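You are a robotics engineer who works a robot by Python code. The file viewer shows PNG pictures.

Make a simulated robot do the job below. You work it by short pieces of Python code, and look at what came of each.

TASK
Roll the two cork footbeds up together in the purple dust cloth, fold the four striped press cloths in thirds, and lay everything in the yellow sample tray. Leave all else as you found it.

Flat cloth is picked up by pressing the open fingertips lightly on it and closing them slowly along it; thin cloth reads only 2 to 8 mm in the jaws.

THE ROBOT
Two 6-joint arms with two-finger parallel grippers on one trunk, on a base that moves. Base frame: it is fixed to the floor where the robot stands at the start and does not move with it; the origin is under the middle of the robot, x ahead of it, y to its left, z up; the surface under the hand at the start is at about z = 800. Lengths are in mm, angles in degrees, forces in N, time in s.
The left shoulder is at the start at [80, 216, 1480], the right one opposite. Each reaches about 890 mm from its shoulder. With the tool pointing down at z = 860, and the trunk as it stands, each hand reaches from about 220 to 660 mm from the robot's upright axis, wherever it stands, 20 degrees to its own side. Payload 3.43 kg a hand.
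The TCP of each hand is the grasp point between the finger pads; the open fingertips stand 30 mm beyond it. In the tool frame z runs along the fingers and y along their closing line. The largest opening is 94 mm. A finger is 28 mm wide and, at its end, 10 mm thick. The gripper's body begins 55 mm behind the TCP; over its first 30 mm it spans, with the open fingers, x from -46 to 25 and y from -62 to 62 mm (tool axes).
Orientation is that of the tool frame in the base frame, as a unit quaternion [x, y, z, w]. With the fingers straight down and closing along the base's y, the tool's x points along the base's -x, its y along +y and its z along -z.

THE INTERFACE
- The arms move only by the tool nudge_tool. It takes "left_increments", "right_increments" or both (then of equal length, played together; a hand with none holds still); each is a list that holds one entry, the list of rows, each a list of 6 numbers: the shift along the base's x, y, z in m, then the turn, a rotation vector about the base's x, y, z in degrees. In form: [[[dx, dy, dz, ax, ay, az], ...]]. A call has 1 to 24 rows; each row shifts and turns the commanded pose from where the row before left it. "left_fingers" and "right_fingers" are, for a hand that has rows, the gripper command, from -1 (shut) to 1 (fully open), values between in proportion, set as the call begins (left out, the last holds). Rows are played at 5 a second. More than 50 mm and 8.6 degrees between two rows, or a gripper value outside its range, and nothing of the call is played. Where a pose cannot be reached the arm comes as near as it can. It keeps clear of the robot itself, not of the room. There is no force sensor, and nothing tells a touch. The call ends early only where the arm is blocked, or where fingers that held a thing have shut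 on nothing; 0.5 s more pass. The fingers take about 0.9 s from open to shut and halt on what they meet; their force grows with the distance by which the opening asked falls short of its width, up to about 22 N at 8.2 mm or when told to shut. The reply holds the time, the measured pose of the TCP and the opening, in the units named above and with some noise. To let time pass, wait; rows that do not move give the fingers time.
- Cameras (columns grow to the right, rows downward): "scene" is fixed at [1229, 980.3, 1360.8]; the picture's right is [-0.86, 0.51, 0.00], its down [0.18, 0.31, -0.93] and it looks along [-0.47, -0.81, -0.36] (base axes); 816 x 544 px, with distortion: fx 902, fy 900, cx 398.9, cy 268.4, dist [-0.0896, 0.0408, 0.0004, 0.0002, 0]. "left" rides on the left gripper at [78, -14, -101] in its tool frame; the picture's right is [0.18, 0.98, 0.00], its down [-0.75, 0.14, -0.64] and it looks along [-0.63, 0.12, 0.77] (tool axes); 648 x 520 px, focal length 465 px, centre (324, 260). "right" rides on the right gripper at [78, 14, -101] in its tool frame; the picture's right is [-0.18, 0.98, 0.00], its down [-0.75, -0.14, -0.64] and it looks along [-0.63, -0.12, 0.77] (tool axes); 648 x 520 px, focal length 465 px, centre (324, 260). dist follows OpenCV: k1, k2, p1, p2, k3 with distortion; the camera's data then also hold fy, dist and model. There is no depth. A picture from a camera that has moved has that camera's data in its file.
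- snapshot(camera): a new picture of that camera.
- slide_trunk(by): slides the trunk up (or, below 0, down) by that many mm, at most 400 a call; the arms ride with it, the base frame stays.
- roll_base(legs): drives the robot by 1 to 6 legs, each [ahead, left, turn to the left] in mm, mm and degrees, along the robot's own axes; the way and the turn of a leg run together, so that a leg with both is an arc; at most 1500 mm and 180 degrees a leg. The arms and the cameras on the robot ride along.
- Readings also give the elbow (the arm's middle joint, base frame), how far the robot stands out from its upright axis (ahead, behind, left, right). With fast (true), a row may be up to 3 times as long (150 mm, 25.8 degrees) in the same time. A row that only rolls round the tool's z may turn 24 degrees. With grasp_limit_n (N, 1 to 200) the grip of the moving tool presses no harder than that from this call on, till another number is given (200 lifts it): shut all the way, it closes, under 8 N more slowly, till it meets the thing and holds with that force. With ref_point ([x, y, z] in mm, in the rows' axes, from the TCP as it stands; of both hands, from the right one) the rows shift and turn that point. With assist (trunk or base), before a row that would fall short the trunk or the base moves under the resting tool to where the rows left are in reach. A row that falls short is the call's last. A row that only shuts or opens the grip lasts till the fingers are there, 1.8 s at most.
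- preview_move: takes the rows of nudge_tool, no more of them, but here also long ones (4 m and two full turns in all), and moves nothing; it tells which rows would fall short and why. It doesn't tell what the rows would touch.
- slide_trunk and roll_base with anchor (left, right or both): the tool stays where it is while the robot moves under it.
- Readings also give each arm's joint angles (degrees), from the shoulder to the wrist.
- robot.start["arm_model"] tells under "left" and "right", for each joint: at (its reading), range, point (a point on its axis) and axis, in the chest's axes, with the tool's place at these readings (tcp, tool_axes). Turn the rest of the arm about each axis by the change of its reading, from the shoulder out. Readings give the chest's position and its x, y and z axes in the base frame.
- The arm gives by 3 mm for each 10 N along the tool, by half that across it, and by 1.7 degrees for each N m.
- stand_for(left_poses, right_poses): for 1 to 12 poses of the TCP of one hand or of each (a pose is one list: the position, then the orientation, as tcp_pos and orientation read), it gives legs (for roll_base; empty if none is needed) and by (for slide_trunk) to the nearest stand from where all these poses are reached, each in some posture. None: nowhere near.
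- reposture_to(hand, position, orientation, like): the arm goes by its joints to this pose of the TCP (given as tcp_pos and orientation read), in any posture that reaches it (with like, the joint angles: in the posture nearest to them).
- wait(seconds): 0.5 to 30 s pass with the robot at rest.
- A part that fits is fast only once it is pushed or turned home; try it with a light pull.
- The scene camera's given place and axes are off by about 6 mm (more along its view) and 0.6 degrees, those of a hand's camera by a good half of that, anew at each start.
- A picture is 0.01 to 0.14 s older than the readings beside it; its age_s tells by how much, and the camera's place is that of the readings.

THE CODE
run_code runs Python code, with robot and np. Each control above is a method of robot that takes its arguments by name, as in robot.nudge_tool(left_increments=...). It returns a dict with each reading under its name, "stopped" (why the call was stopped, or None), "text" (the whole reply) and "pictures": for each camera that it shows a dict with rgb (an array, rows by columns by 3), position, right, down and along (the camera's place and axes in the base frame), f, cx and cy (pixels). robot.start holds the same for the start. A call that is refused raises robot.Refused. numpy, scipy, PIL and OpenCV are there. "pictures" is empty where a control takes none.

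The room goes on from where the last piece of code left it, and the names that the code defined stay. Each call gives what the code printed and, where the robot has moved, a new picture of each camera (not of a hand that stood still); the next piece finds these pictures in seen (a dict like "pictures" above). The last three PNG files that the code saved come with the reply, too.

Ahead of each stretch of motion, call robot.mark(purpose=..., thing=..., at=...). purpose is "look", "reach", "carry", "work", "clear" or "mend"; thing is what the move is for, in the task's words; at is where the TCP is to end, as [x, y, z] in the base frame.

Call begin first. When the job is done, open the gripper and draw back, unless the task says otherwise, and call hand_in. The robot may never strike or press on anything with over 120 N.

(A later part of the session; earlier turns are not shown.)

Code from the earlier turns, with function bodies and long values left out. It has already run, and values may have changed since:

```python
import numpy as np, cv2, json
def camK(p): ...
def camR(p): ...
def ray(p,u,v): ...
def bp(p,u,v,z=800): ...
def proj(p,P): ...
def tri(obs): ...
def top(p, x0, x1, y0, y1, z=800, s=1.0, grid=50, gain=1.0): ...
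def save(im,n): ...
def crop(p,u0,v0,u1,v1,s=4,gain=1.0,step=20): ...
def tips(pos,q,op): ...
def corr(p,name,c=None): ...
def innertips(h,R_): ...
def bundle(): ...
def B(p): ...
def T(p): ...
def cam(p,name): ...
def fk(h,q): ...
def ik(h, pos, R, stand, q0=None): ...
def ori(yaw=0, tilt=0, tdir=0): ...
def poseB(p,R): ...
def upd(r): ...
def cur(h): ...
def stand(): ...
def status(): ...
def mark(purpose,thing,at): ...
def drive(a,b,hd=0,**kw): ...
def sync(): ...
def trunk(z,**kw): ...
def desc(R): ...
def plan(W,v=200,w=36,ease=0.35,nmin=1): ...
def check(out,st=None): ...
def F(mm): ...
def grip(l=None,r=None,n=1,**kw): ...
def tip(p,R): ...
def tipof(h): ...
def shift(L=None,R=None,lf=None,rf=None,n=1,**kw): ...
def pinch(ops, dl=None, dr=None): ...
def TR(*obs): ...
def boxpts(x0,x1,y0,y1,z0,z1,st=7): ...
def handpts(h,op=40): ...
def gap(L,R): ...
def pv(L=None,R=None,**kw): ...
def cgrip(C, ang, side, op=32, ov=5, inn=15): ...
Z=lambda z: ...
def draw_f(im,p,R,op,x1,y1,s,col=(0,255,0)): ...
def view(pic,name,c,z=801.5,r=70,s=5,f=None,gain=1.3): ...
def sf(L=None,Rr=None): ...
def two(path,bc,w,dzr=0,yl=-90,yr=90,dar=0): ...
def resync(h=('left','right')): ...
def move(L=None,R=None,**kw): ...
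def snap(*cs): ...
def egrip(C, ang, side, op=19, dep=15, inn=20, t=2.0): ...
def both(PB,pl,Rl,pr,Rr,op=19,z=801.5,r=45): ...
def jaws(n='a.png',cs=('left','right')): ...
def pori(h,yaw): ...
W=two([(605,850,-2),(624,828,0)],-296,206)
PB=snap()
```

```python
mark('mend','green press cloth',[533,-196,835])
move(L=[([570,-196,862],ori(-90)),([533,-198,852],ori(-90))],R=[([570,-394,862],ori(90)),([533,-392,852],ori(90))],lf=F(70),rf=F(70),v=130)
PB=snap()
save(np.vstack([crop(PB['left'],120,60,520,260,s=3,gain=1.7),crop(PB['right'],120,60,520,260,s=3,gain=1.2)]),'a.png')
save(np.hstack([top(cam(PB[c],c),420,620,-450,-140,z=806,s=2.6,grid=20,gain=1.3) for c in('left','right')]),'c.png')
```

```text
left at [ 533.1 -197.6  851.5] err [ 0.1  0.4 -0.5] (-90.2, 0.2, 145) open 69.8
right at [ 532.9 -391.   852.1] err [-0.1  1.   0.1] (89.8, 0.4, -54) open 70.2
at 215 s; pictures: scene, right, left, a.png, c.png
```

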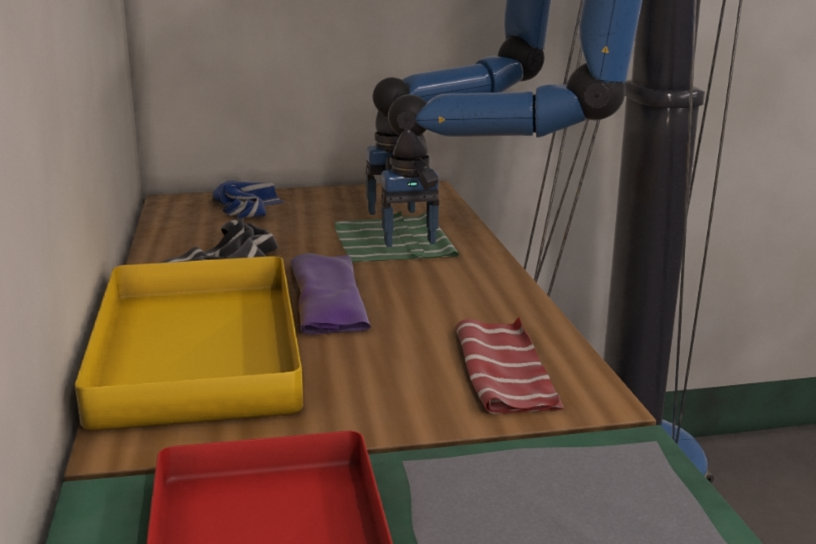

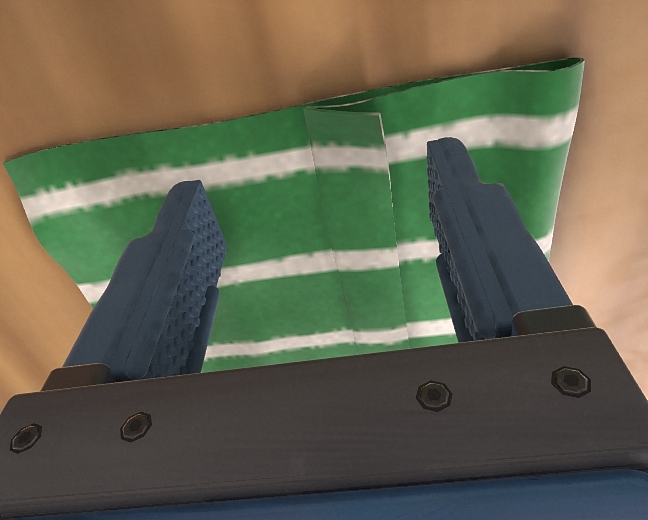

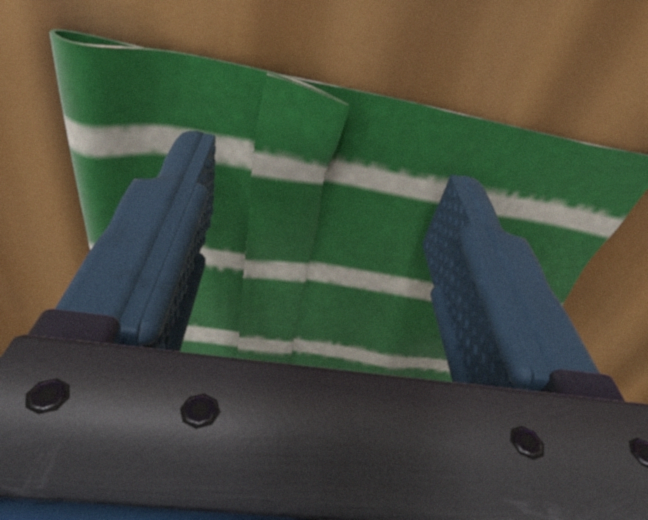

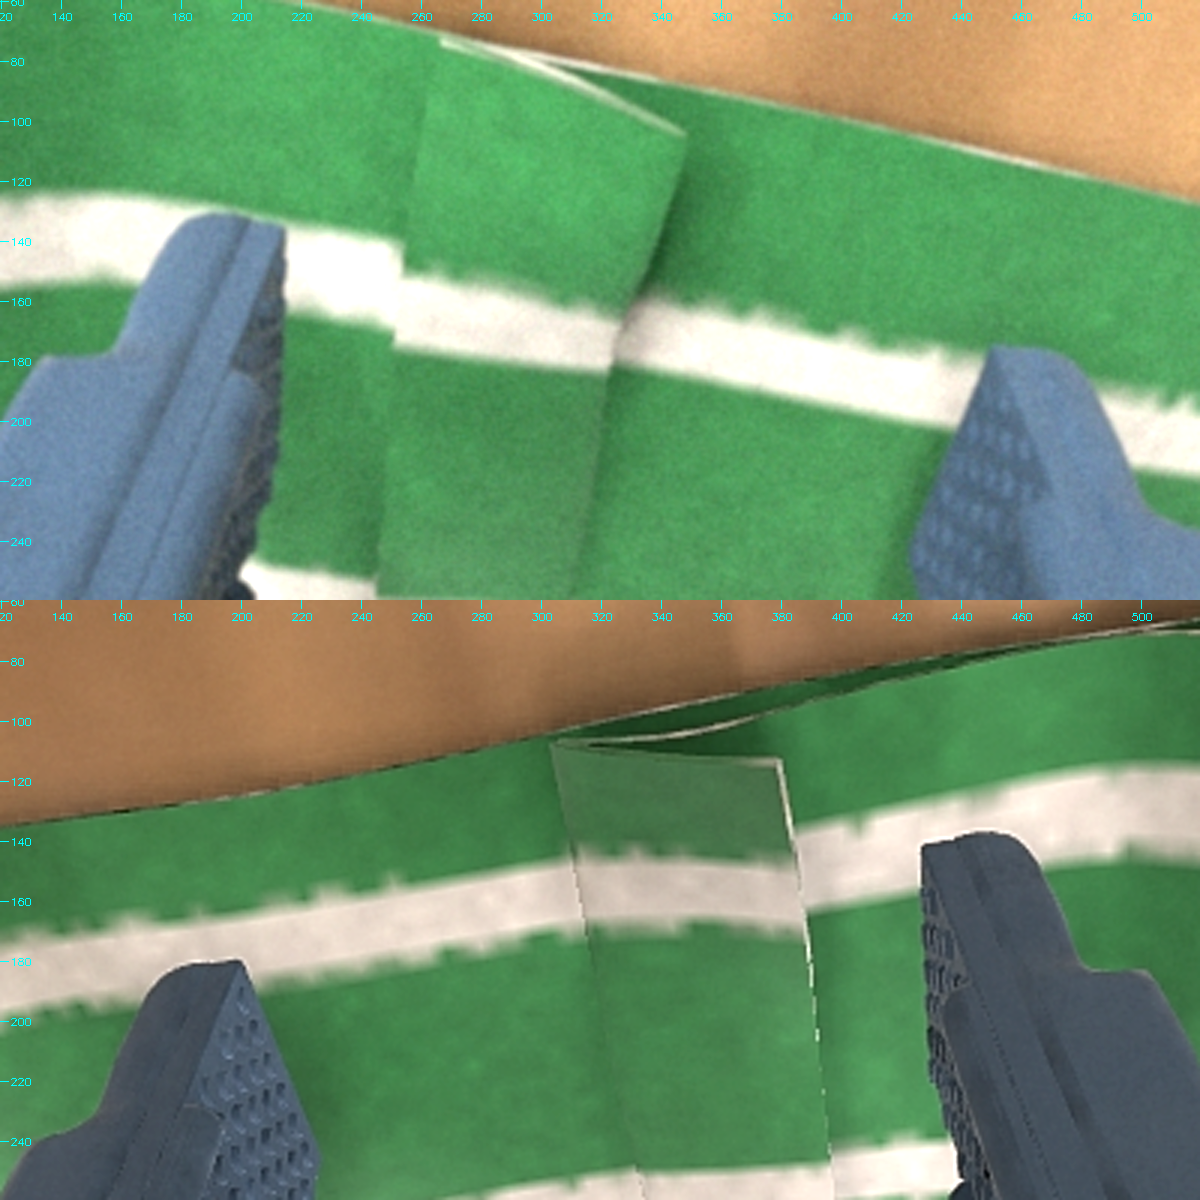

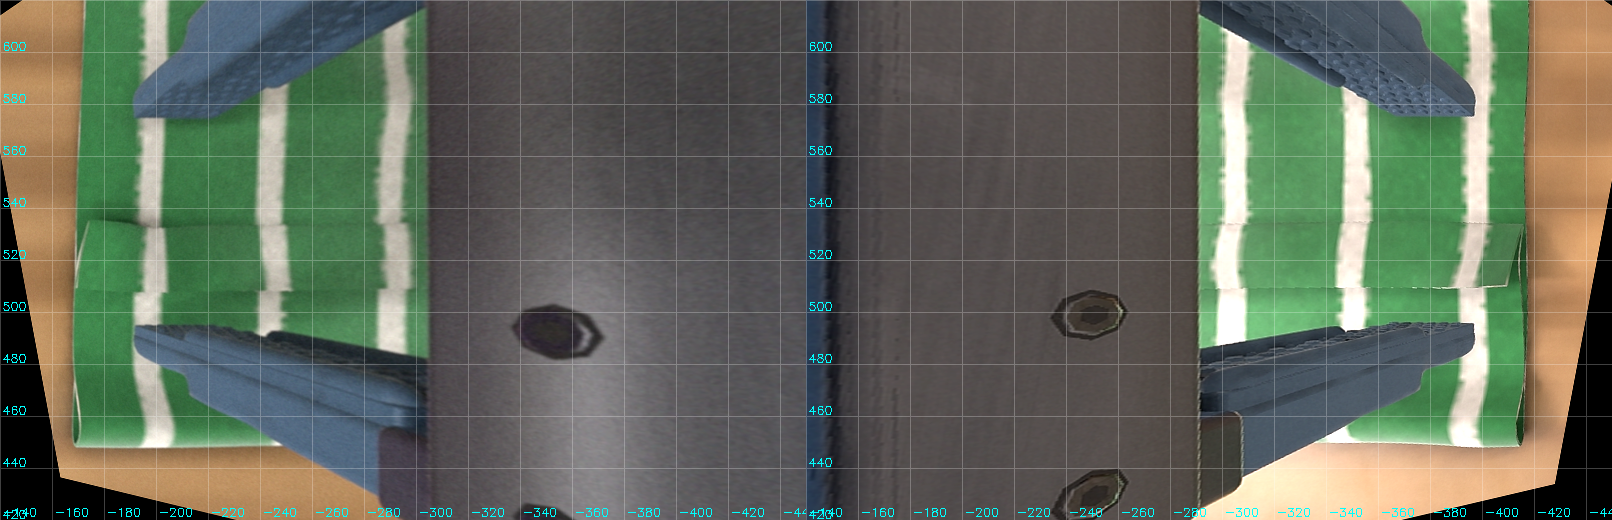

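```python
status()
P0=snap('scene','left','right')
print(type(P0), P0.keys() if hasattr(P0,'keys') else None)
import inspect
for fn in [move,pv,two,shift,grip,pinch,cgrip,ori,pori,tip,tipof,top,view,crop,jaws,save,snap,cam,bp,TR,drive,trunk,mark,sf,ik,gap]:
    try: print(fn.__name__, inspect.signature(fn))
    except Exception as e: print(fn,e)
save(P0['left']['rgb'],'l.png'); save(P0['right']['rgb'],'r.png'); save(P0['scene']['rgb'],'s.png')
```

```text
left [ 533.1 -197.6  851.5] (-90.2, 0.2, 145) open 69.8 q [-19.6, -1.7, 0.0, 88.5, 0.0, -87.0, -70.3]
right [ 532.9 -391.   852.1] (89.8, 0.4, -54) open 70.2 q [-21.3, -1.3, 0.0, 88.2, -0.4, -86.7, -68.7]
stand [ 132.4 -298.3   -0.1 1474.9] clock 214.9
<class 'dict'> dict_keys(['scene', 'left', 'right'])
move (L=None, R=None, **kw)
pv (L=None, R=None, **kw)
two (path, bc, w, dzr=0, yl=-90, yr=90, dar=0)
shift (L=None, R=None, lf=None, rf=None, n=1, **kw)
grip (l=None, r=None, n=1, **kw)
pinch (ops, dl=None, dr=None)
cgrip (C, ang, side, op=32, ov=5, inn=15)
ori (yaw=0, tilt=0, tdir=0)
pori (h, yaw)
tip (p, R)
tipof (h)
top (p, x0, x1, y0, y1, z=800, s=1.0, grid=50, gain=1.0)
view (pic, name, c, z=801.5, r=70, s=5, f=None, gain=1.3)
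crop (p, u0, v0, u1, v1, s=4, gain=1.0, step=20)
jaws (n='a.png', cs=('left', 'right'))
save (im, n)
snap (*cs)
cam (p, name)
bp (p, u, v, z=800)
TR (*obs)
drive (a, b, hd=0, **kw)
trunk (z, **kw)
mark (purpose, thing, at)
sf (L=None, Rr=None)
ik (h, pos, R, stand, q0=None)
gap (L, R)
at 215 s; pictures: l.png, r.png, s.png
```

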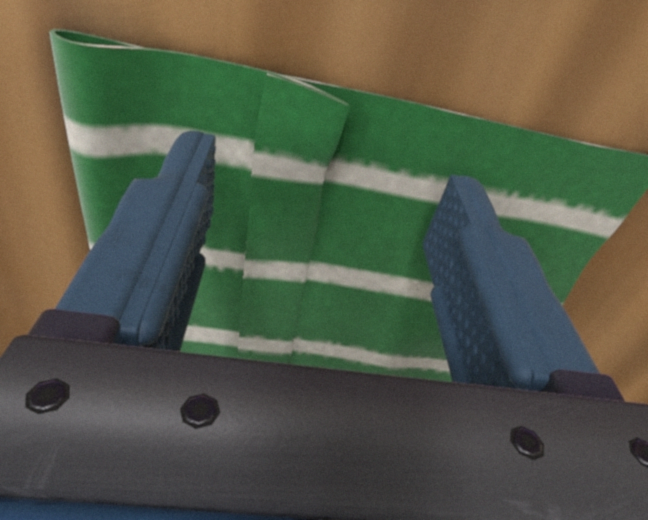

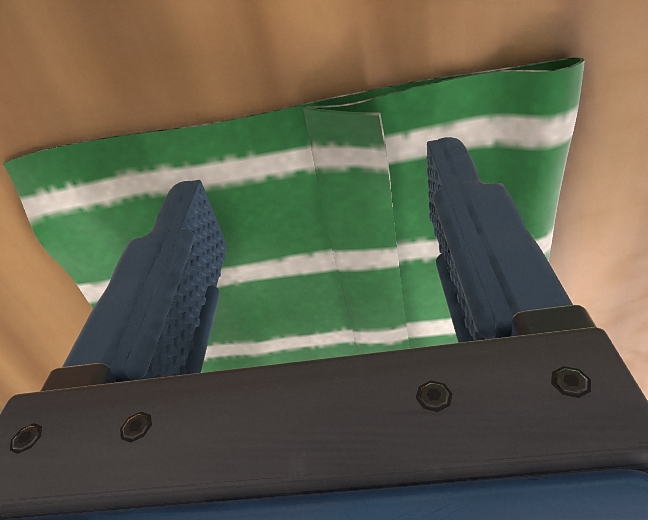

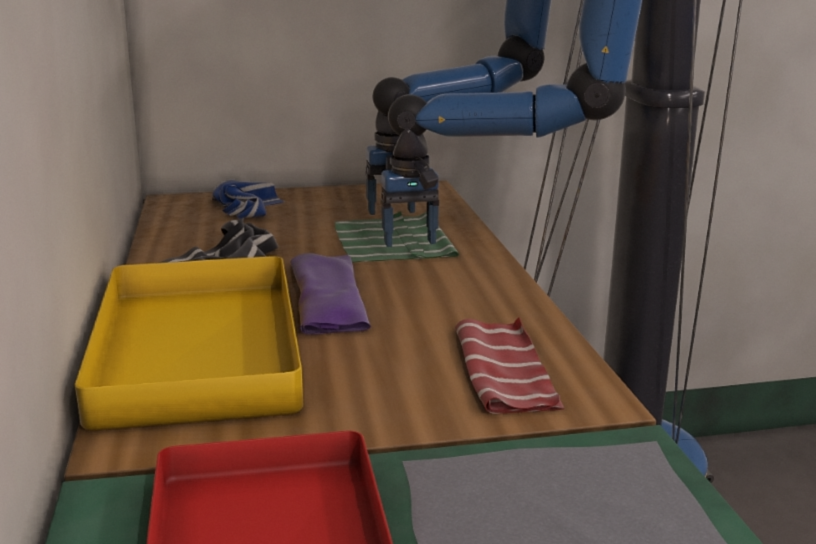

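```python
mark('mend','green press cloth',(597,-295,860))
RL=ori(-90); RR=ori(90)
path=[(502,803.8),(513,804.3),(521,809),(534,815),(556,817),(568,830)]
Ls=[(np.array([a+35,-198,z+30]),RL) for a,z in path]
Rs=[(np.array([a+35,-392,z+30]),RR) for a,z in path]
move(L=Ls,R=Rs,v=[50,30,35,45,55,60])
status()
P=snap('scene','left','right')
save(P['left']['rgb'],'l.png'); save(P['right']['rgb'],'r.png'); save(crop(P['scene'],300,170,500,290,4),'s.png')
```

```text
left at [ 603.  -197.3  859.7] err [-0.   0.7 -0.3] (-90.2, 0.2, 145) open 69.8
right at [ 603.4 -391.   860. ] err [ 0.4  1.  -0. ] (89.8, 0.4, -54) open 70.2
left [ 603.  -197.3  859.7] (-90.2, 0.2, 145) open 69.8 q [-16.2, 9.0, 0.0, 77.2, 0.0, -86.5, -73.7]
right [ 603.4 -391.   860. ] (89.8, 0.4, -54) open 70.2 q [-17.8, 9.4, 0.0, 76.7, -0.3, -86.0, -72.2]
stand [ 132.3 -298.3   -0.1 1474.9] clock 217.7
at 218 s; pictures: scene, right, left, l.png, r.png, s.png
```

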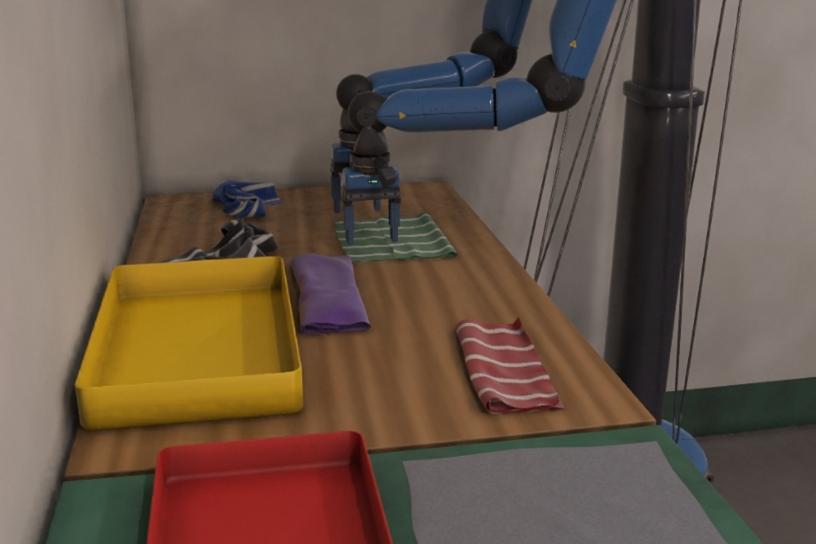

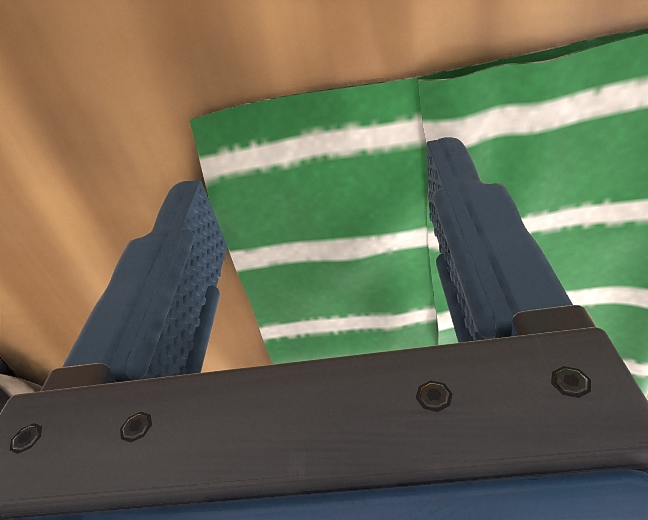

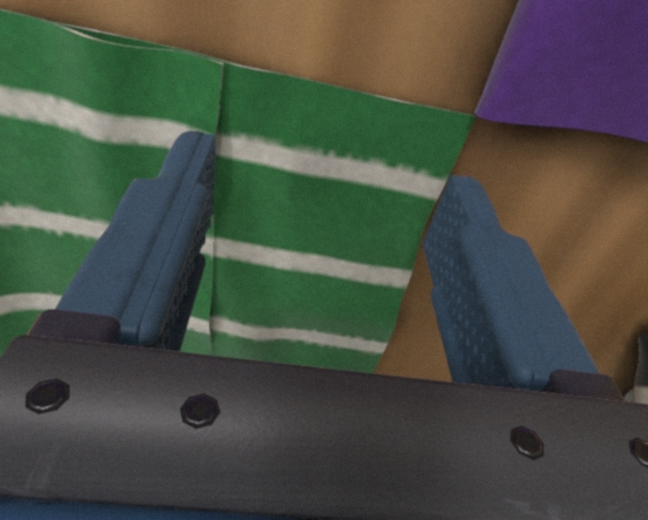

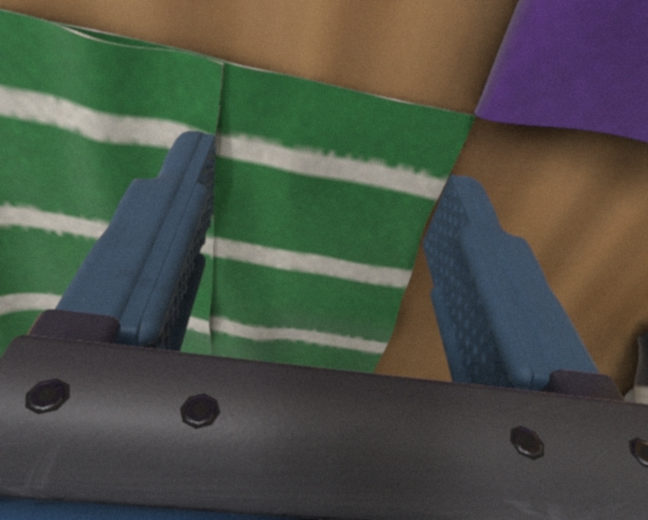

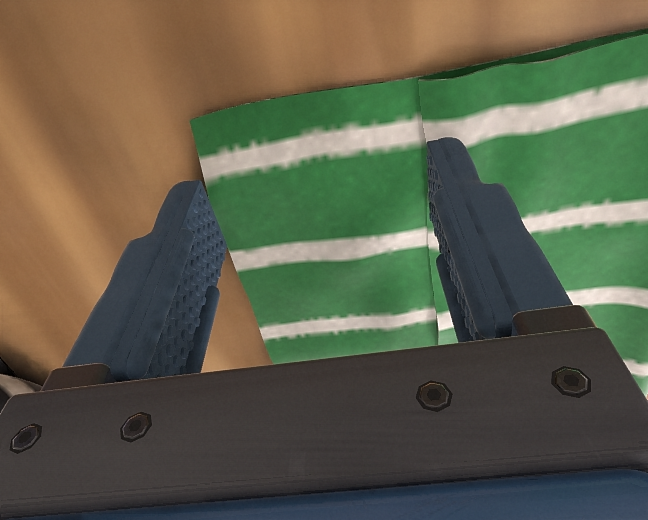

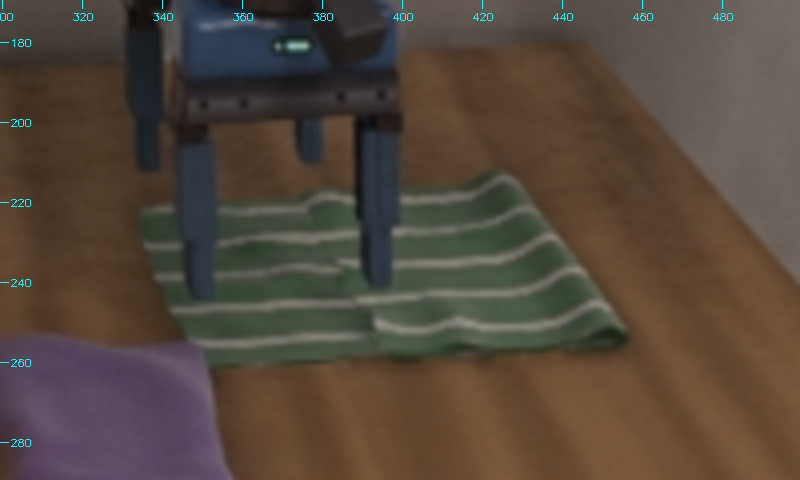

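```python
cl=cam(P['left'],'left'); cr=cam(P['right'],'right'); cs=cam(P['scene'],'scene')
print('L far corner',bp(cl,474,115,801), 'flap',bp(cl,223,63,804), bp(cl,212,350,804),'far mid',bp(cl,378,370,801))
print('R far corner',bp(cr,190,120,801), 'flap',bp(cr,418,79,804), bp(cr,438,340,804),'far mid',bp(cr,271,363,801))
cl0=cam(P0['left'],'left'); cr0=cam(P0['right'],'right')
print('crease',bp(cl0,50,31,805),bp(cl0,90,250,805),bp(cr0,585,59,805),bp(cr0,552,250,805))
print('scene crease',bp(cs,457,255,803),bp(cs,428,213,803))
print(cgrip((648,-174),0,1,op=26,ov=3,inn=17), cgrip((646,-414),0,-1,op=26,ov=3,inn=17))
import dis
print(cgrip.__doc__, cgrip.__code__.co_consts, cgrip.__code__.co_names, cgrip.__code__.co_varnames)
dis.dis(cgrip); dis.dis(pinch); dis.dis(pori)
```

```text
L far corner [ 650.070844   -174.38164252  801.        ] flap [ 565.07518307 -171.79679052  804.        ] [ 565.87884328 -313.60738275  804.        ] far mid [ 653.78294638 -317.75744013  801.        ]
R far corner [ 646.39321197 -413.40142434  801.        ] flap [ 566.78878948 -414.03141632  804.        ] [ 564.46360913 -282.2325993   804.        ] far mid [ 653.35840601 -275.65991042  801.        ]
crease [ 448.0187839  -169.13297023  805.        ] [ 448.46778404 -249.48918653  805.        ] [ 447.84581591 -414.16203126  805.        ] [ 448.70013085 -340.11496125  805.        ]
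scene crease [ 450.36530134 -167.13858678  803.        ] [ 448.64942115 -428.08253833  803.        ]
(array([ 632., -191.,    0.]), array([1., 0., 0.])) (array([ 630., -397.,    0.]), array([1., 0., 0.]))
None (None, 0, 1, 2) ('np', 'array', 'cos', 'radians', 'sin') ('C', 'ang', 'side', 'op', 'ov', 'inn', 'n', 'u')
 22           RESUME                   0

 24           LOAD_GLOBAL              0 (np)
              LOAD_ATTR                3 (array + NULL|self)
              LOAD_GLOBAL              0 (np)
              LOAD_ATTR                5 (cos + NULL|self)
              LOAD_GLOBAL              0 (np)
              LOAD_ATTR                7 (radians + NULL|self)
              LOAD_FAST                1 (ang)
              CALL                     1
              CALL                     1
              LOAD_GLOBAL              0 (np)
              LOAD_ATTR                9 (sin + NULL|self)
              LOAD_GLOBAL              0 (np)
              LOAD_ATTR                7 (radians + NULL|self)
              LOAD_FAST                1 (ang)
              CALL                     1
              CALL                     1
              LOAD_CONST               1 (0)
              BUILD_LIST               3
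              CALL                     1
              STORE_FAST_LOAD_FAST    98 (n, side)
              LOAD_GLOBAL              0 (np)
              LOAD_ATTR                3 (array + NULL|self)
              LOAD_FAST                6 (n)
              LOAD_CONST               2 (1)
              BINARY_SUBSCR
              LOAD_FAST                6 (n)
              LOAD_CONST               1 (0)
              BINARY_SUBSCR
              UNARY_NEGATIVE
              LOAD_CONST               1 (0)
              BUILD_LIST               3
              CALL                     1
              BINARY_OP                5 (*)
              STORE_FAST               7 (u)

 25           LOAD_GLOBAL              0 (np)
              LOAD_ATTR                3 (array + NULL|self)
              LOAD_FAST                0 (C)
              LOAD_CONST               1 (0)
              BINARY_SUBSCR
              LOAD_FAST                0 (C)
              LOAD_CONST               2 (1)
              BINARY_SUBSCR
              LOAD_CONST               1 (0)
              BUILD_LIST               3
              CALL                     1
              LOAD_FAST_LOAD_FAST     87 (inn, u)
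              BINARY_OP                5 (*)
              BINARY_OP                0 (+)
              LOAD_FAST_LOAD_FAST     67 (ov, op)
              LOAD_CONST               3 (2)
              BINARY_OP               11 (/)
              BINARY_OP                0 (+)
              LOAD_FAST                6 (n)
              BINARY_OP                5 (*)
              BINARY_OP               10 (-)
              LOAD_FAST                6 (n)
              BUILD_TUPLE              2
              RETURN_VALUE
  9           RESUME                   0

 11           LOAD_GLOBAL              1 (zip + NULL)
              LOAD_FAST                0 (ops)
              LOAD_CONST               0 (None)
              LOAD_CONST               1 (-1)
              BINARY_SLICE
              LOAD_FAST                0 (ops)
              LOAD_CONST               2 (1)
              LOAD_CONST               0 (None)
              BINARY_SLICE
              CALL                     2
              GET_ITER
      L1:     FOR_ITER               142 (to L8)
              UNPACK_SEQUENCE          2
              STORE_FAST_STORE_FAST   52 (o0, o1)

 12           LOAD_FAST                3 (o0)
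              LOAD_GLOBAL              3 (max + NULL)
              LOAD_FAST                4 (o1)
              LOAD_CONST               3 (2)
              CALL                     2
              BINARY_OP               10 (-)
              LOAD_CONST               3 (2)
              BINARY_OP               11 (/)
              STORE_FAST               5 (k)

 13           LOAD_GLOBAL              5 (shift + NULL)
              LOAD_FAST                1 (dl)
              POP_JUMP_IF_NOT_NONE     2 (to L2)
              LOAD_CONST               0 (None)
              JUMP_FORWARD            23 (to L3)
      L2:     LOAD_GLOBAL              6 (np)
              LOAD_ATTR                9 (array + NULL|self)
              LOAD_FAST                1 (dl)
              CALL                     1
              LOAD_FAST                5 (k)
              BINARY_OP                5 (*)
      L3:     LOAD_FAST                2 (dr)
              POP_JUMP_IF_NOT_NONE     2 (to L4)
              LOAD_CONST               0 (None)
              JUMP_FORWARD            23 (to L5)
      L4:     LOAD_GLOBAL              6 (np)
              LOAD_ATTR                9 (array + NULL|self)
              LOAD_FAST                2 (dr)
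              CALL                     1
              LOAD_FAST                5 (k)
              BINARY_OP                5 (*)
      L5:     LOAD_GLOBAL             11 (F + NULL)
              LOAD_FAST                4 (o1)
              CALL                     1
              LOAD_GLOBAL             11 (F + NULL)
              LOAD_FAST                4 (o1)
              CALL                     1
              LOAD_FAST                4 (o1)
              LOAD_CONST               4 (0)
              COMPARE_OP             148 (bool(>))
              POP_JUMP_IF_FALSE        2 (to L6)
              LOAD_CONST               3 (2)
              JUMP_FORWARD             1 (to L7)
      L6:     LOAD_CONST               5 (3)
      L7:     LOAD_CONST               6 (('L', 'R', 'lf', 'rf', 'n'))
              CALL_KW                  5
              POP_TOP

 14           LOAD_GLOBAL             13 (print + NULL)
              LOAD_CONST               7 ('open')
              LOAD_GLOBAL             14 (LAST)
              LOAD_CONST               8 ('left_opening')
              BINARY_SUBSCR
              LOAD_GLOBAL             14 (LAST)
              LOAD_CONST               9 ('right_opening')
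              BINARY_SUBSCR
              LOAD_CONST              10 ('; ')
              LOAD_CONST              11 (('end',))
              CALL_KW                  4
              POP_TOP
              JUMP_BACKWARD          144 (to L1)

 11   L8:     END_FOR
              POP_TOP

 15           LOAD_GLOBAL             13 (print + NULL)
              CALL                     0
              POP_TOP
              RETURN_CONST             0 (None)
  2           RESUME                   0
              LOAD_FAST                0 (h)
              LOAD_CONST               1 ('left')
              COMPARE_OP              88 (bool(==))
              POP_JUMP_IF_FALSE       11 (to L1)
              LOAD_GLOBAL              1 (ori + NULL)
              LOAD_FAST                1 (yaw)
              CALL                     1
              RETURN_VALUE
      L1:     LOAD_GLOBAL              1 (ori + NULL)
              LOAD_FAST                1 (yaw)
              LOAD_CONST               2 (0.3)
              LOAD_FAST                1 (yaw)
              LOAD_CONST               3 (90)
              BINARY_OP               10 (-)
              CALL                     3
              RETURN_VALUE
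at 218 s; pictures: none, as the robot has not moved
```

```python
mark('reach','green press cloth',(633,-295,828))
pl,_=cgrip((650.5,-174),0,1,op=26,ov=3.5,inn=19); pr,_=cgrip((647.5,-413.5),0,-1,op=26,ov=3.5,inn=18)
RL=pori('left',-90); RR=pori('right',90)
move(L=[(pl+[0,0,842],RL),(pl+[0,0,828.3],RL)],R=[(pr+[0,0,842],RR),(pr+[0,0,828.3],RR)],lf=F(26),rf=F(26),v=[55,35])
mark('work','green press cloth',(622,-295,828))
pinch([26,19,13],[-1,0,0],[-1,0,0])
jaws()
```

```text
left at [ 633.8 -192.5  831.6] err [-0.2  0.5  3.3] (-90.2, 0.0, 0) open 24.8
right at [ 630.6 -394.6  831.5] err [-0.4  0.9  3.2] (89.8, 0.4, -17) open 26.3
open 18.0 17.6; open 12.2 13.0;
at 221 s; pictures: scene, right, left, a.png
```

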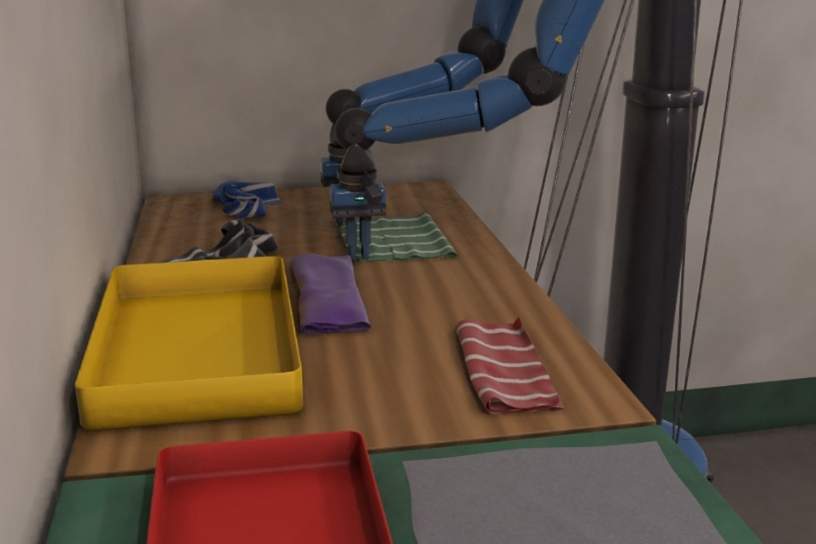

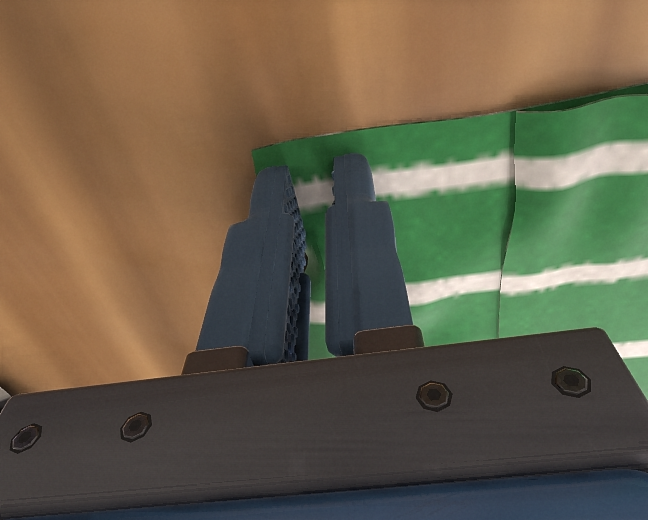

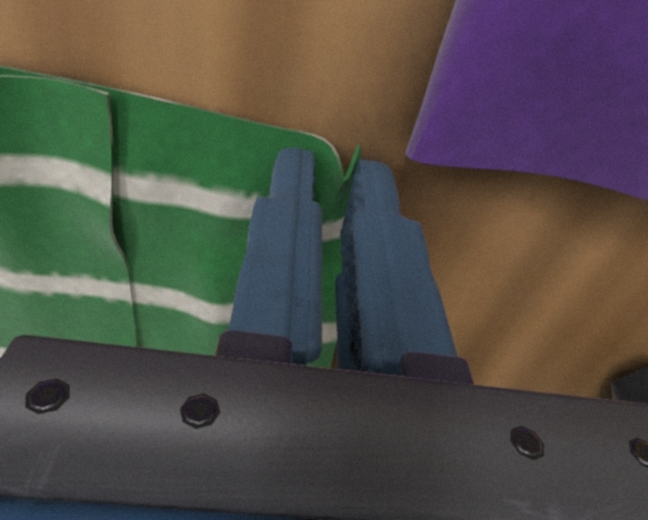

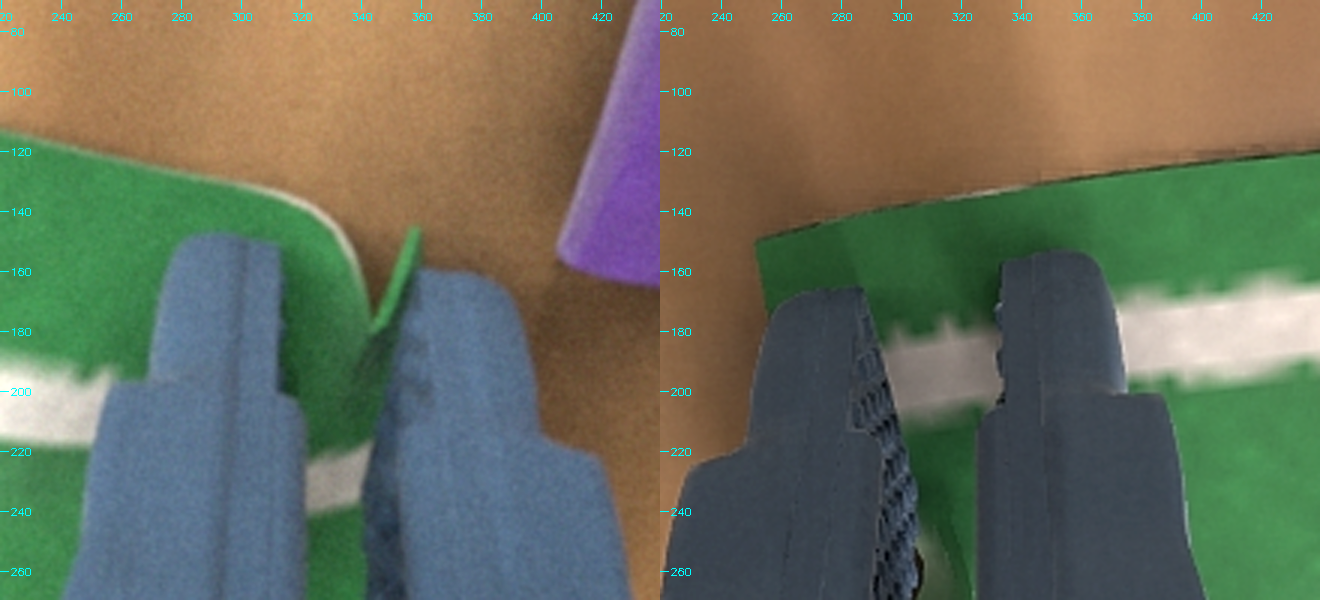

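```python
P=snap('scene','left','right'); cr=cam(P['right'],'right'); cl=cam(P['left'],'left')
print('R corner',bp(cr,252,149,801),'flap edge',bp(cr,515,111,804),bp(cr,499,330,804))
print('L flap',bp(cl,109,91,804),bp(cl,135,340,804))
status()
save(crop(P['right'],200,100,440,370,4),'a.png')
```

```text
R corner [ 643.42831101 -414.60690515  801.        ] flap edge [ 567.49871307 -414.62570106  804.        ] [ 566.44950003 -322.76387495  804.        ]
L flap [ 565.88932227 -170.35446023  804.        ] [ 565.19209452 -272.29586981  804.        ]
left [ 628.5 -192.7  831.6] (-90.2, 0.2, 10) open 12.2 q [-14.7, 14.3, 0.0, 64.7, -0.1, -79.0, -75.3]
right [ 626.  -394.3  831.6] (90.4, 0.8, -8) open 13.0 q [-16.4, 14.2, 0.0, 64.9, -0.3, -78.5, -74.0]
stand [ 131.1 -298.4   -0.1 1474.9] clock 221.1
at 221 s; pictures: a.png
```

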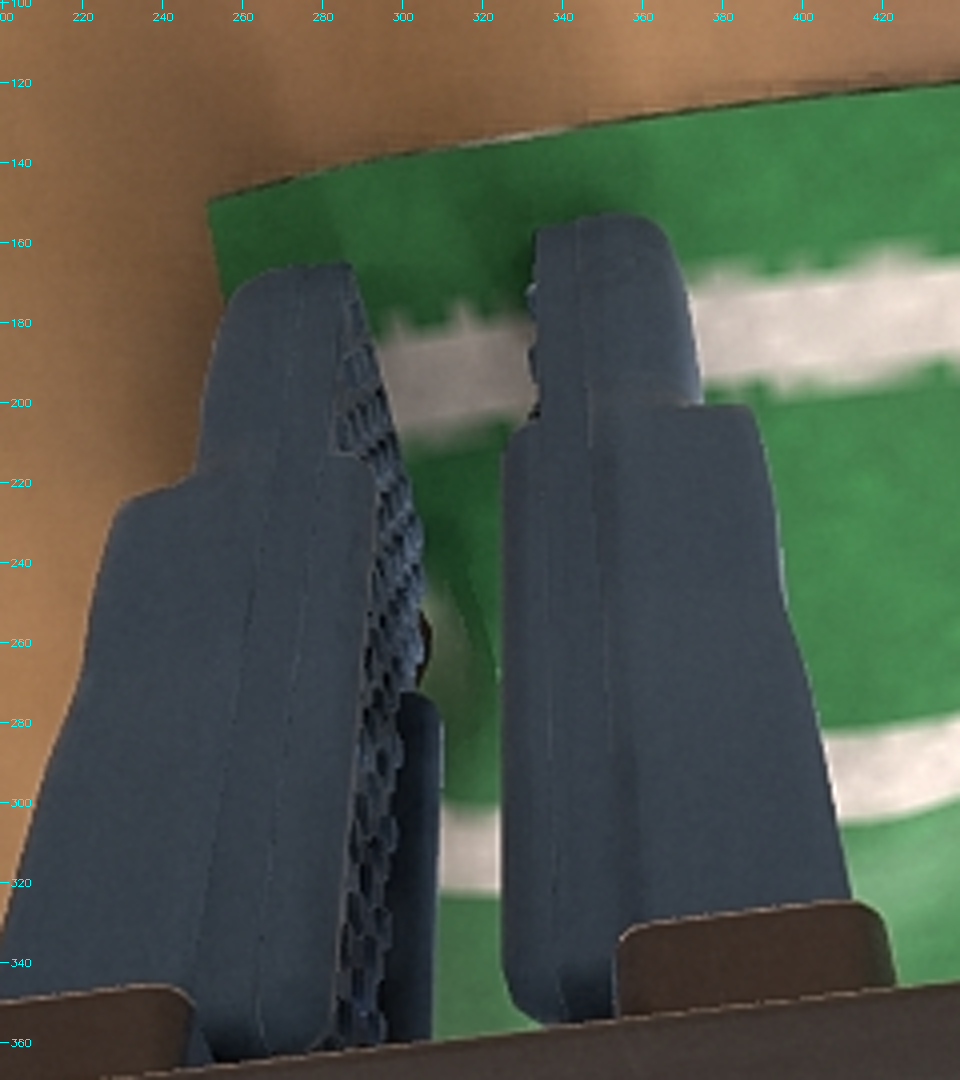

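```python
mark('mend','green press cloth',(627,-395,836))
move(R=[(np.array([625,-395.5,838]),ori(90))],v=40)
move(R=[(np.array([627,-395.5,838]),ori(90))],rf=F(27),v=40,nmin=2)
P=snap('right'); cr=cam(P['right'],'right')
save(crop(P['right'],180,100,440,370,4),'a.png')
save(view(P,'right',(630,-385),r=60,s=6),'b.png')
```

```text
right at [ 624.3 -394.6  837.7] err [-0.7  0.9 -0.3] (89.8, 0.3, 10) open 12.6
right at [ 626.8 -394.3  837.8] err [-0.2  1.2 -0.2] (90.4, 0.3, 10) open 26.6
at 223 s; pictures: scene, right, a.png, b.png
```

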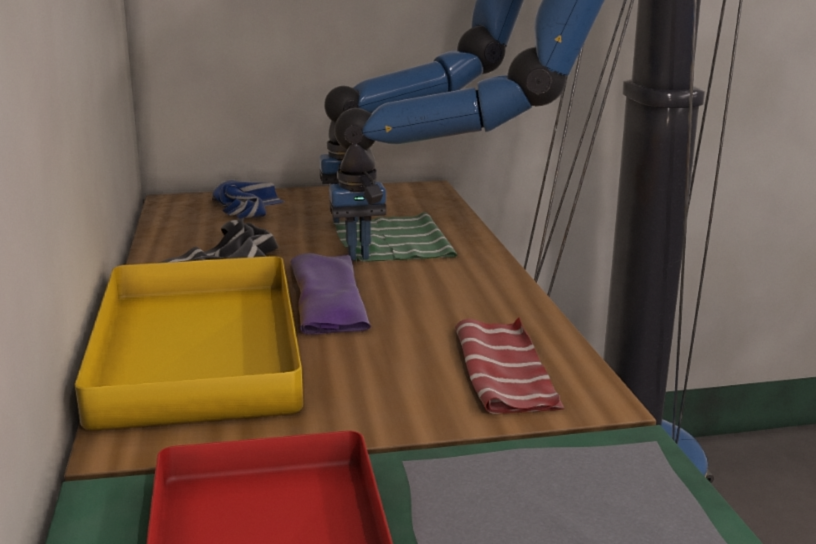

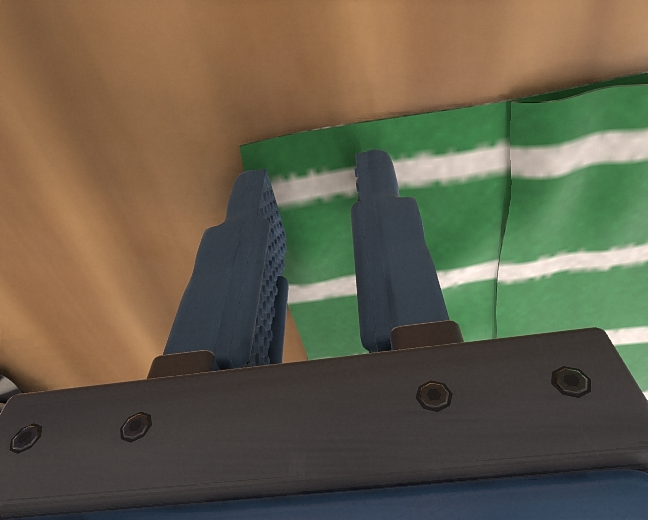

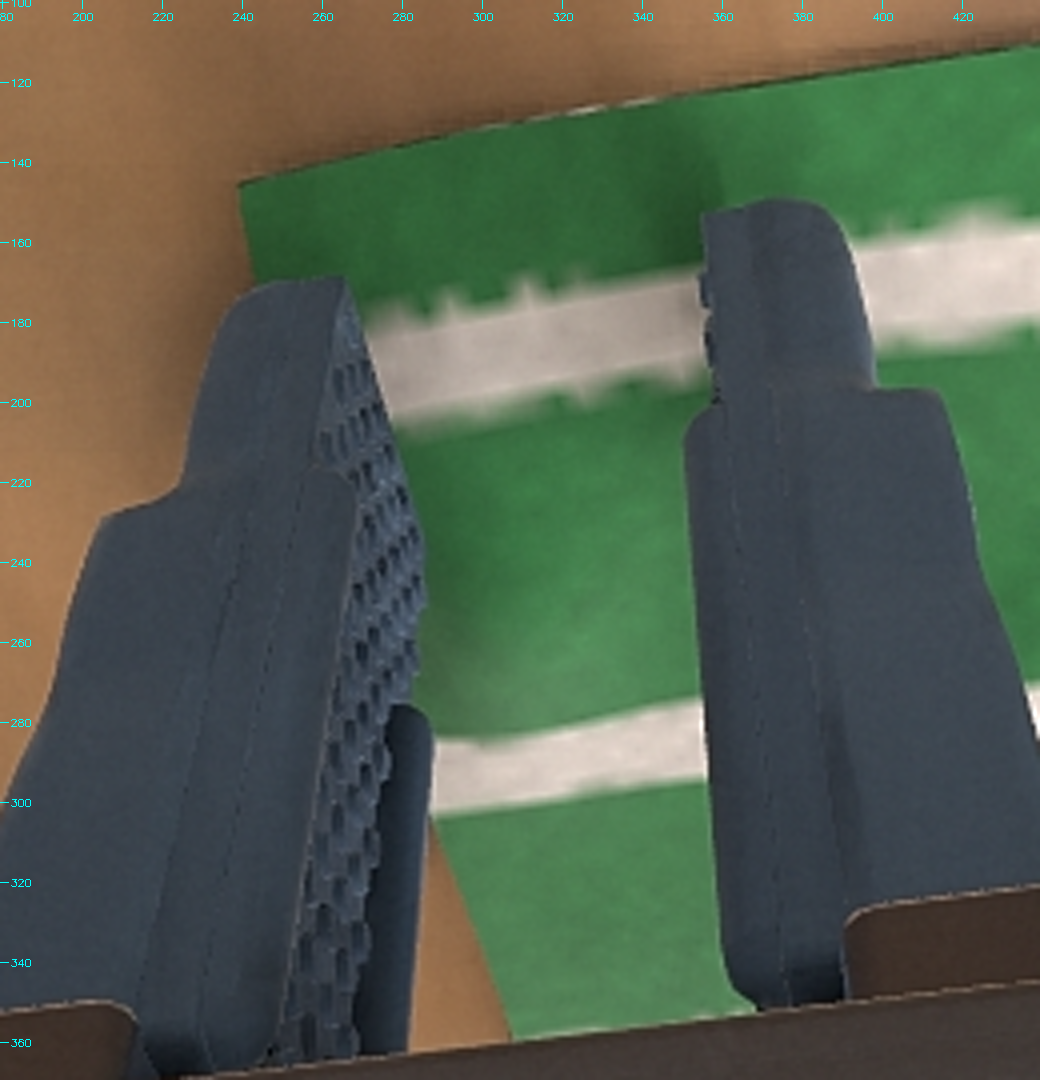

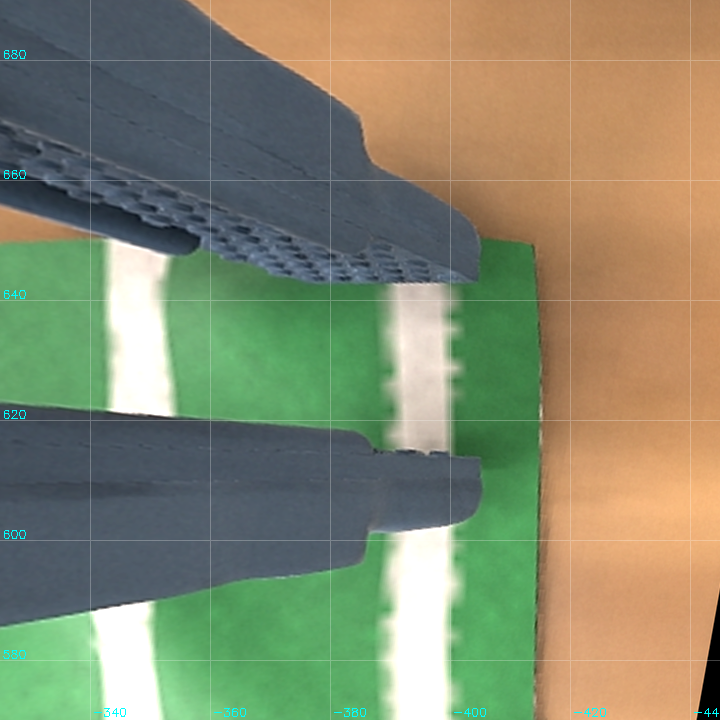

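```python
move(R=[(np.array([630,-395.5,828.3]),ori(90))],v=30)
pinch([27,20,13],None,[-1,0,0])
jaws()
```

```text
right at [ 629.4 -394.4  831.5] err [-0.6  1.1  3.2] (90.3, 0.2, -35) open 27.0
open 12.2 19.8; open 12.2 12.2;
at 226 s; pictures: scene, right, a.png
```

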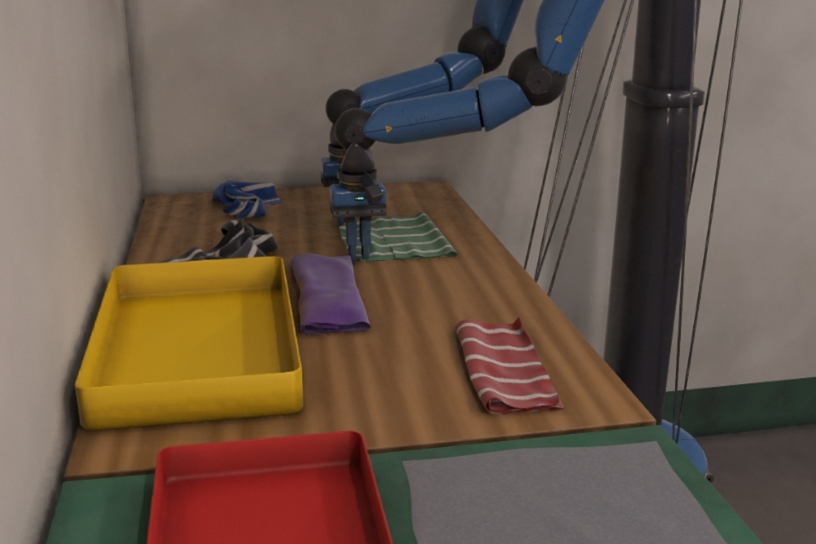

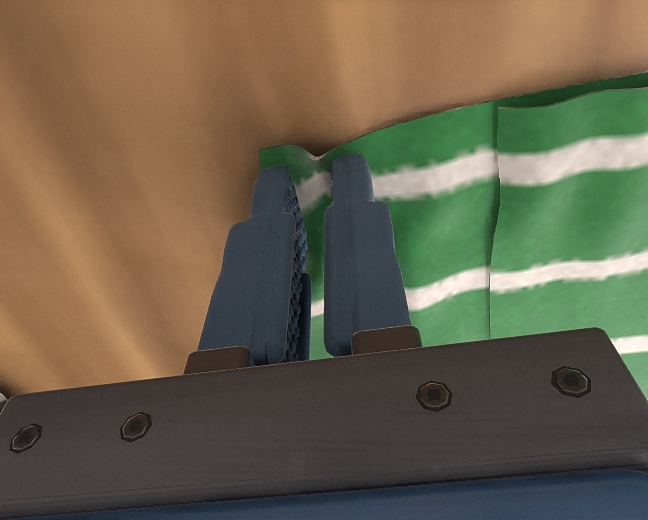

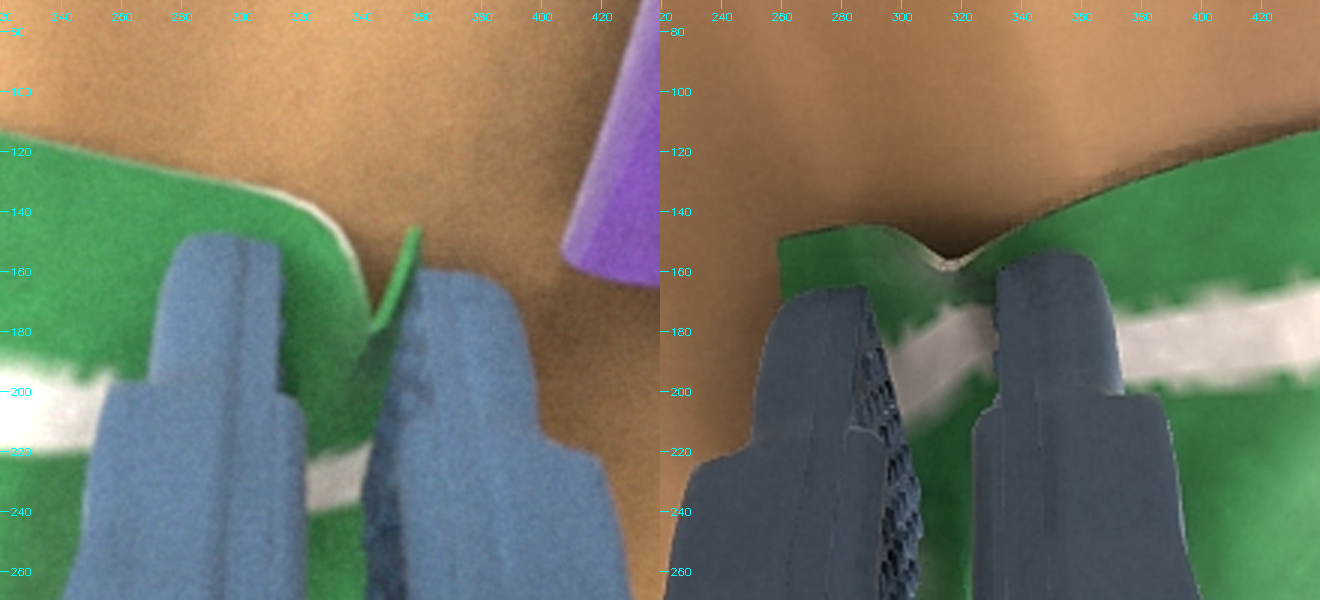

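```python
mark('work','green press cloth',(620,-295,828))
pinch([13,0],[-1,0,0],[-1,0,0])
jaws(); status()
```

```text
open 2.2 2.5; 
left [ 623.5 -192.6  831.6] (-90.0, 0.2, 10) open 2.2 q [-14.8, 13.5, 0.0, 66.0, 0.0, -79.4, -75.1]
right [ 619.1 -393.7  831.6] (90.4, 0.3, 10) open 2.5 q [-16.6, 13.2, 0.0, 66.3, 0.0, -79.2, -73.9]
stand [ 131.2 -298.2   -0.1 1474.9] clock 227.7
at 228 s; pictures: scene, right, left, a.png
```

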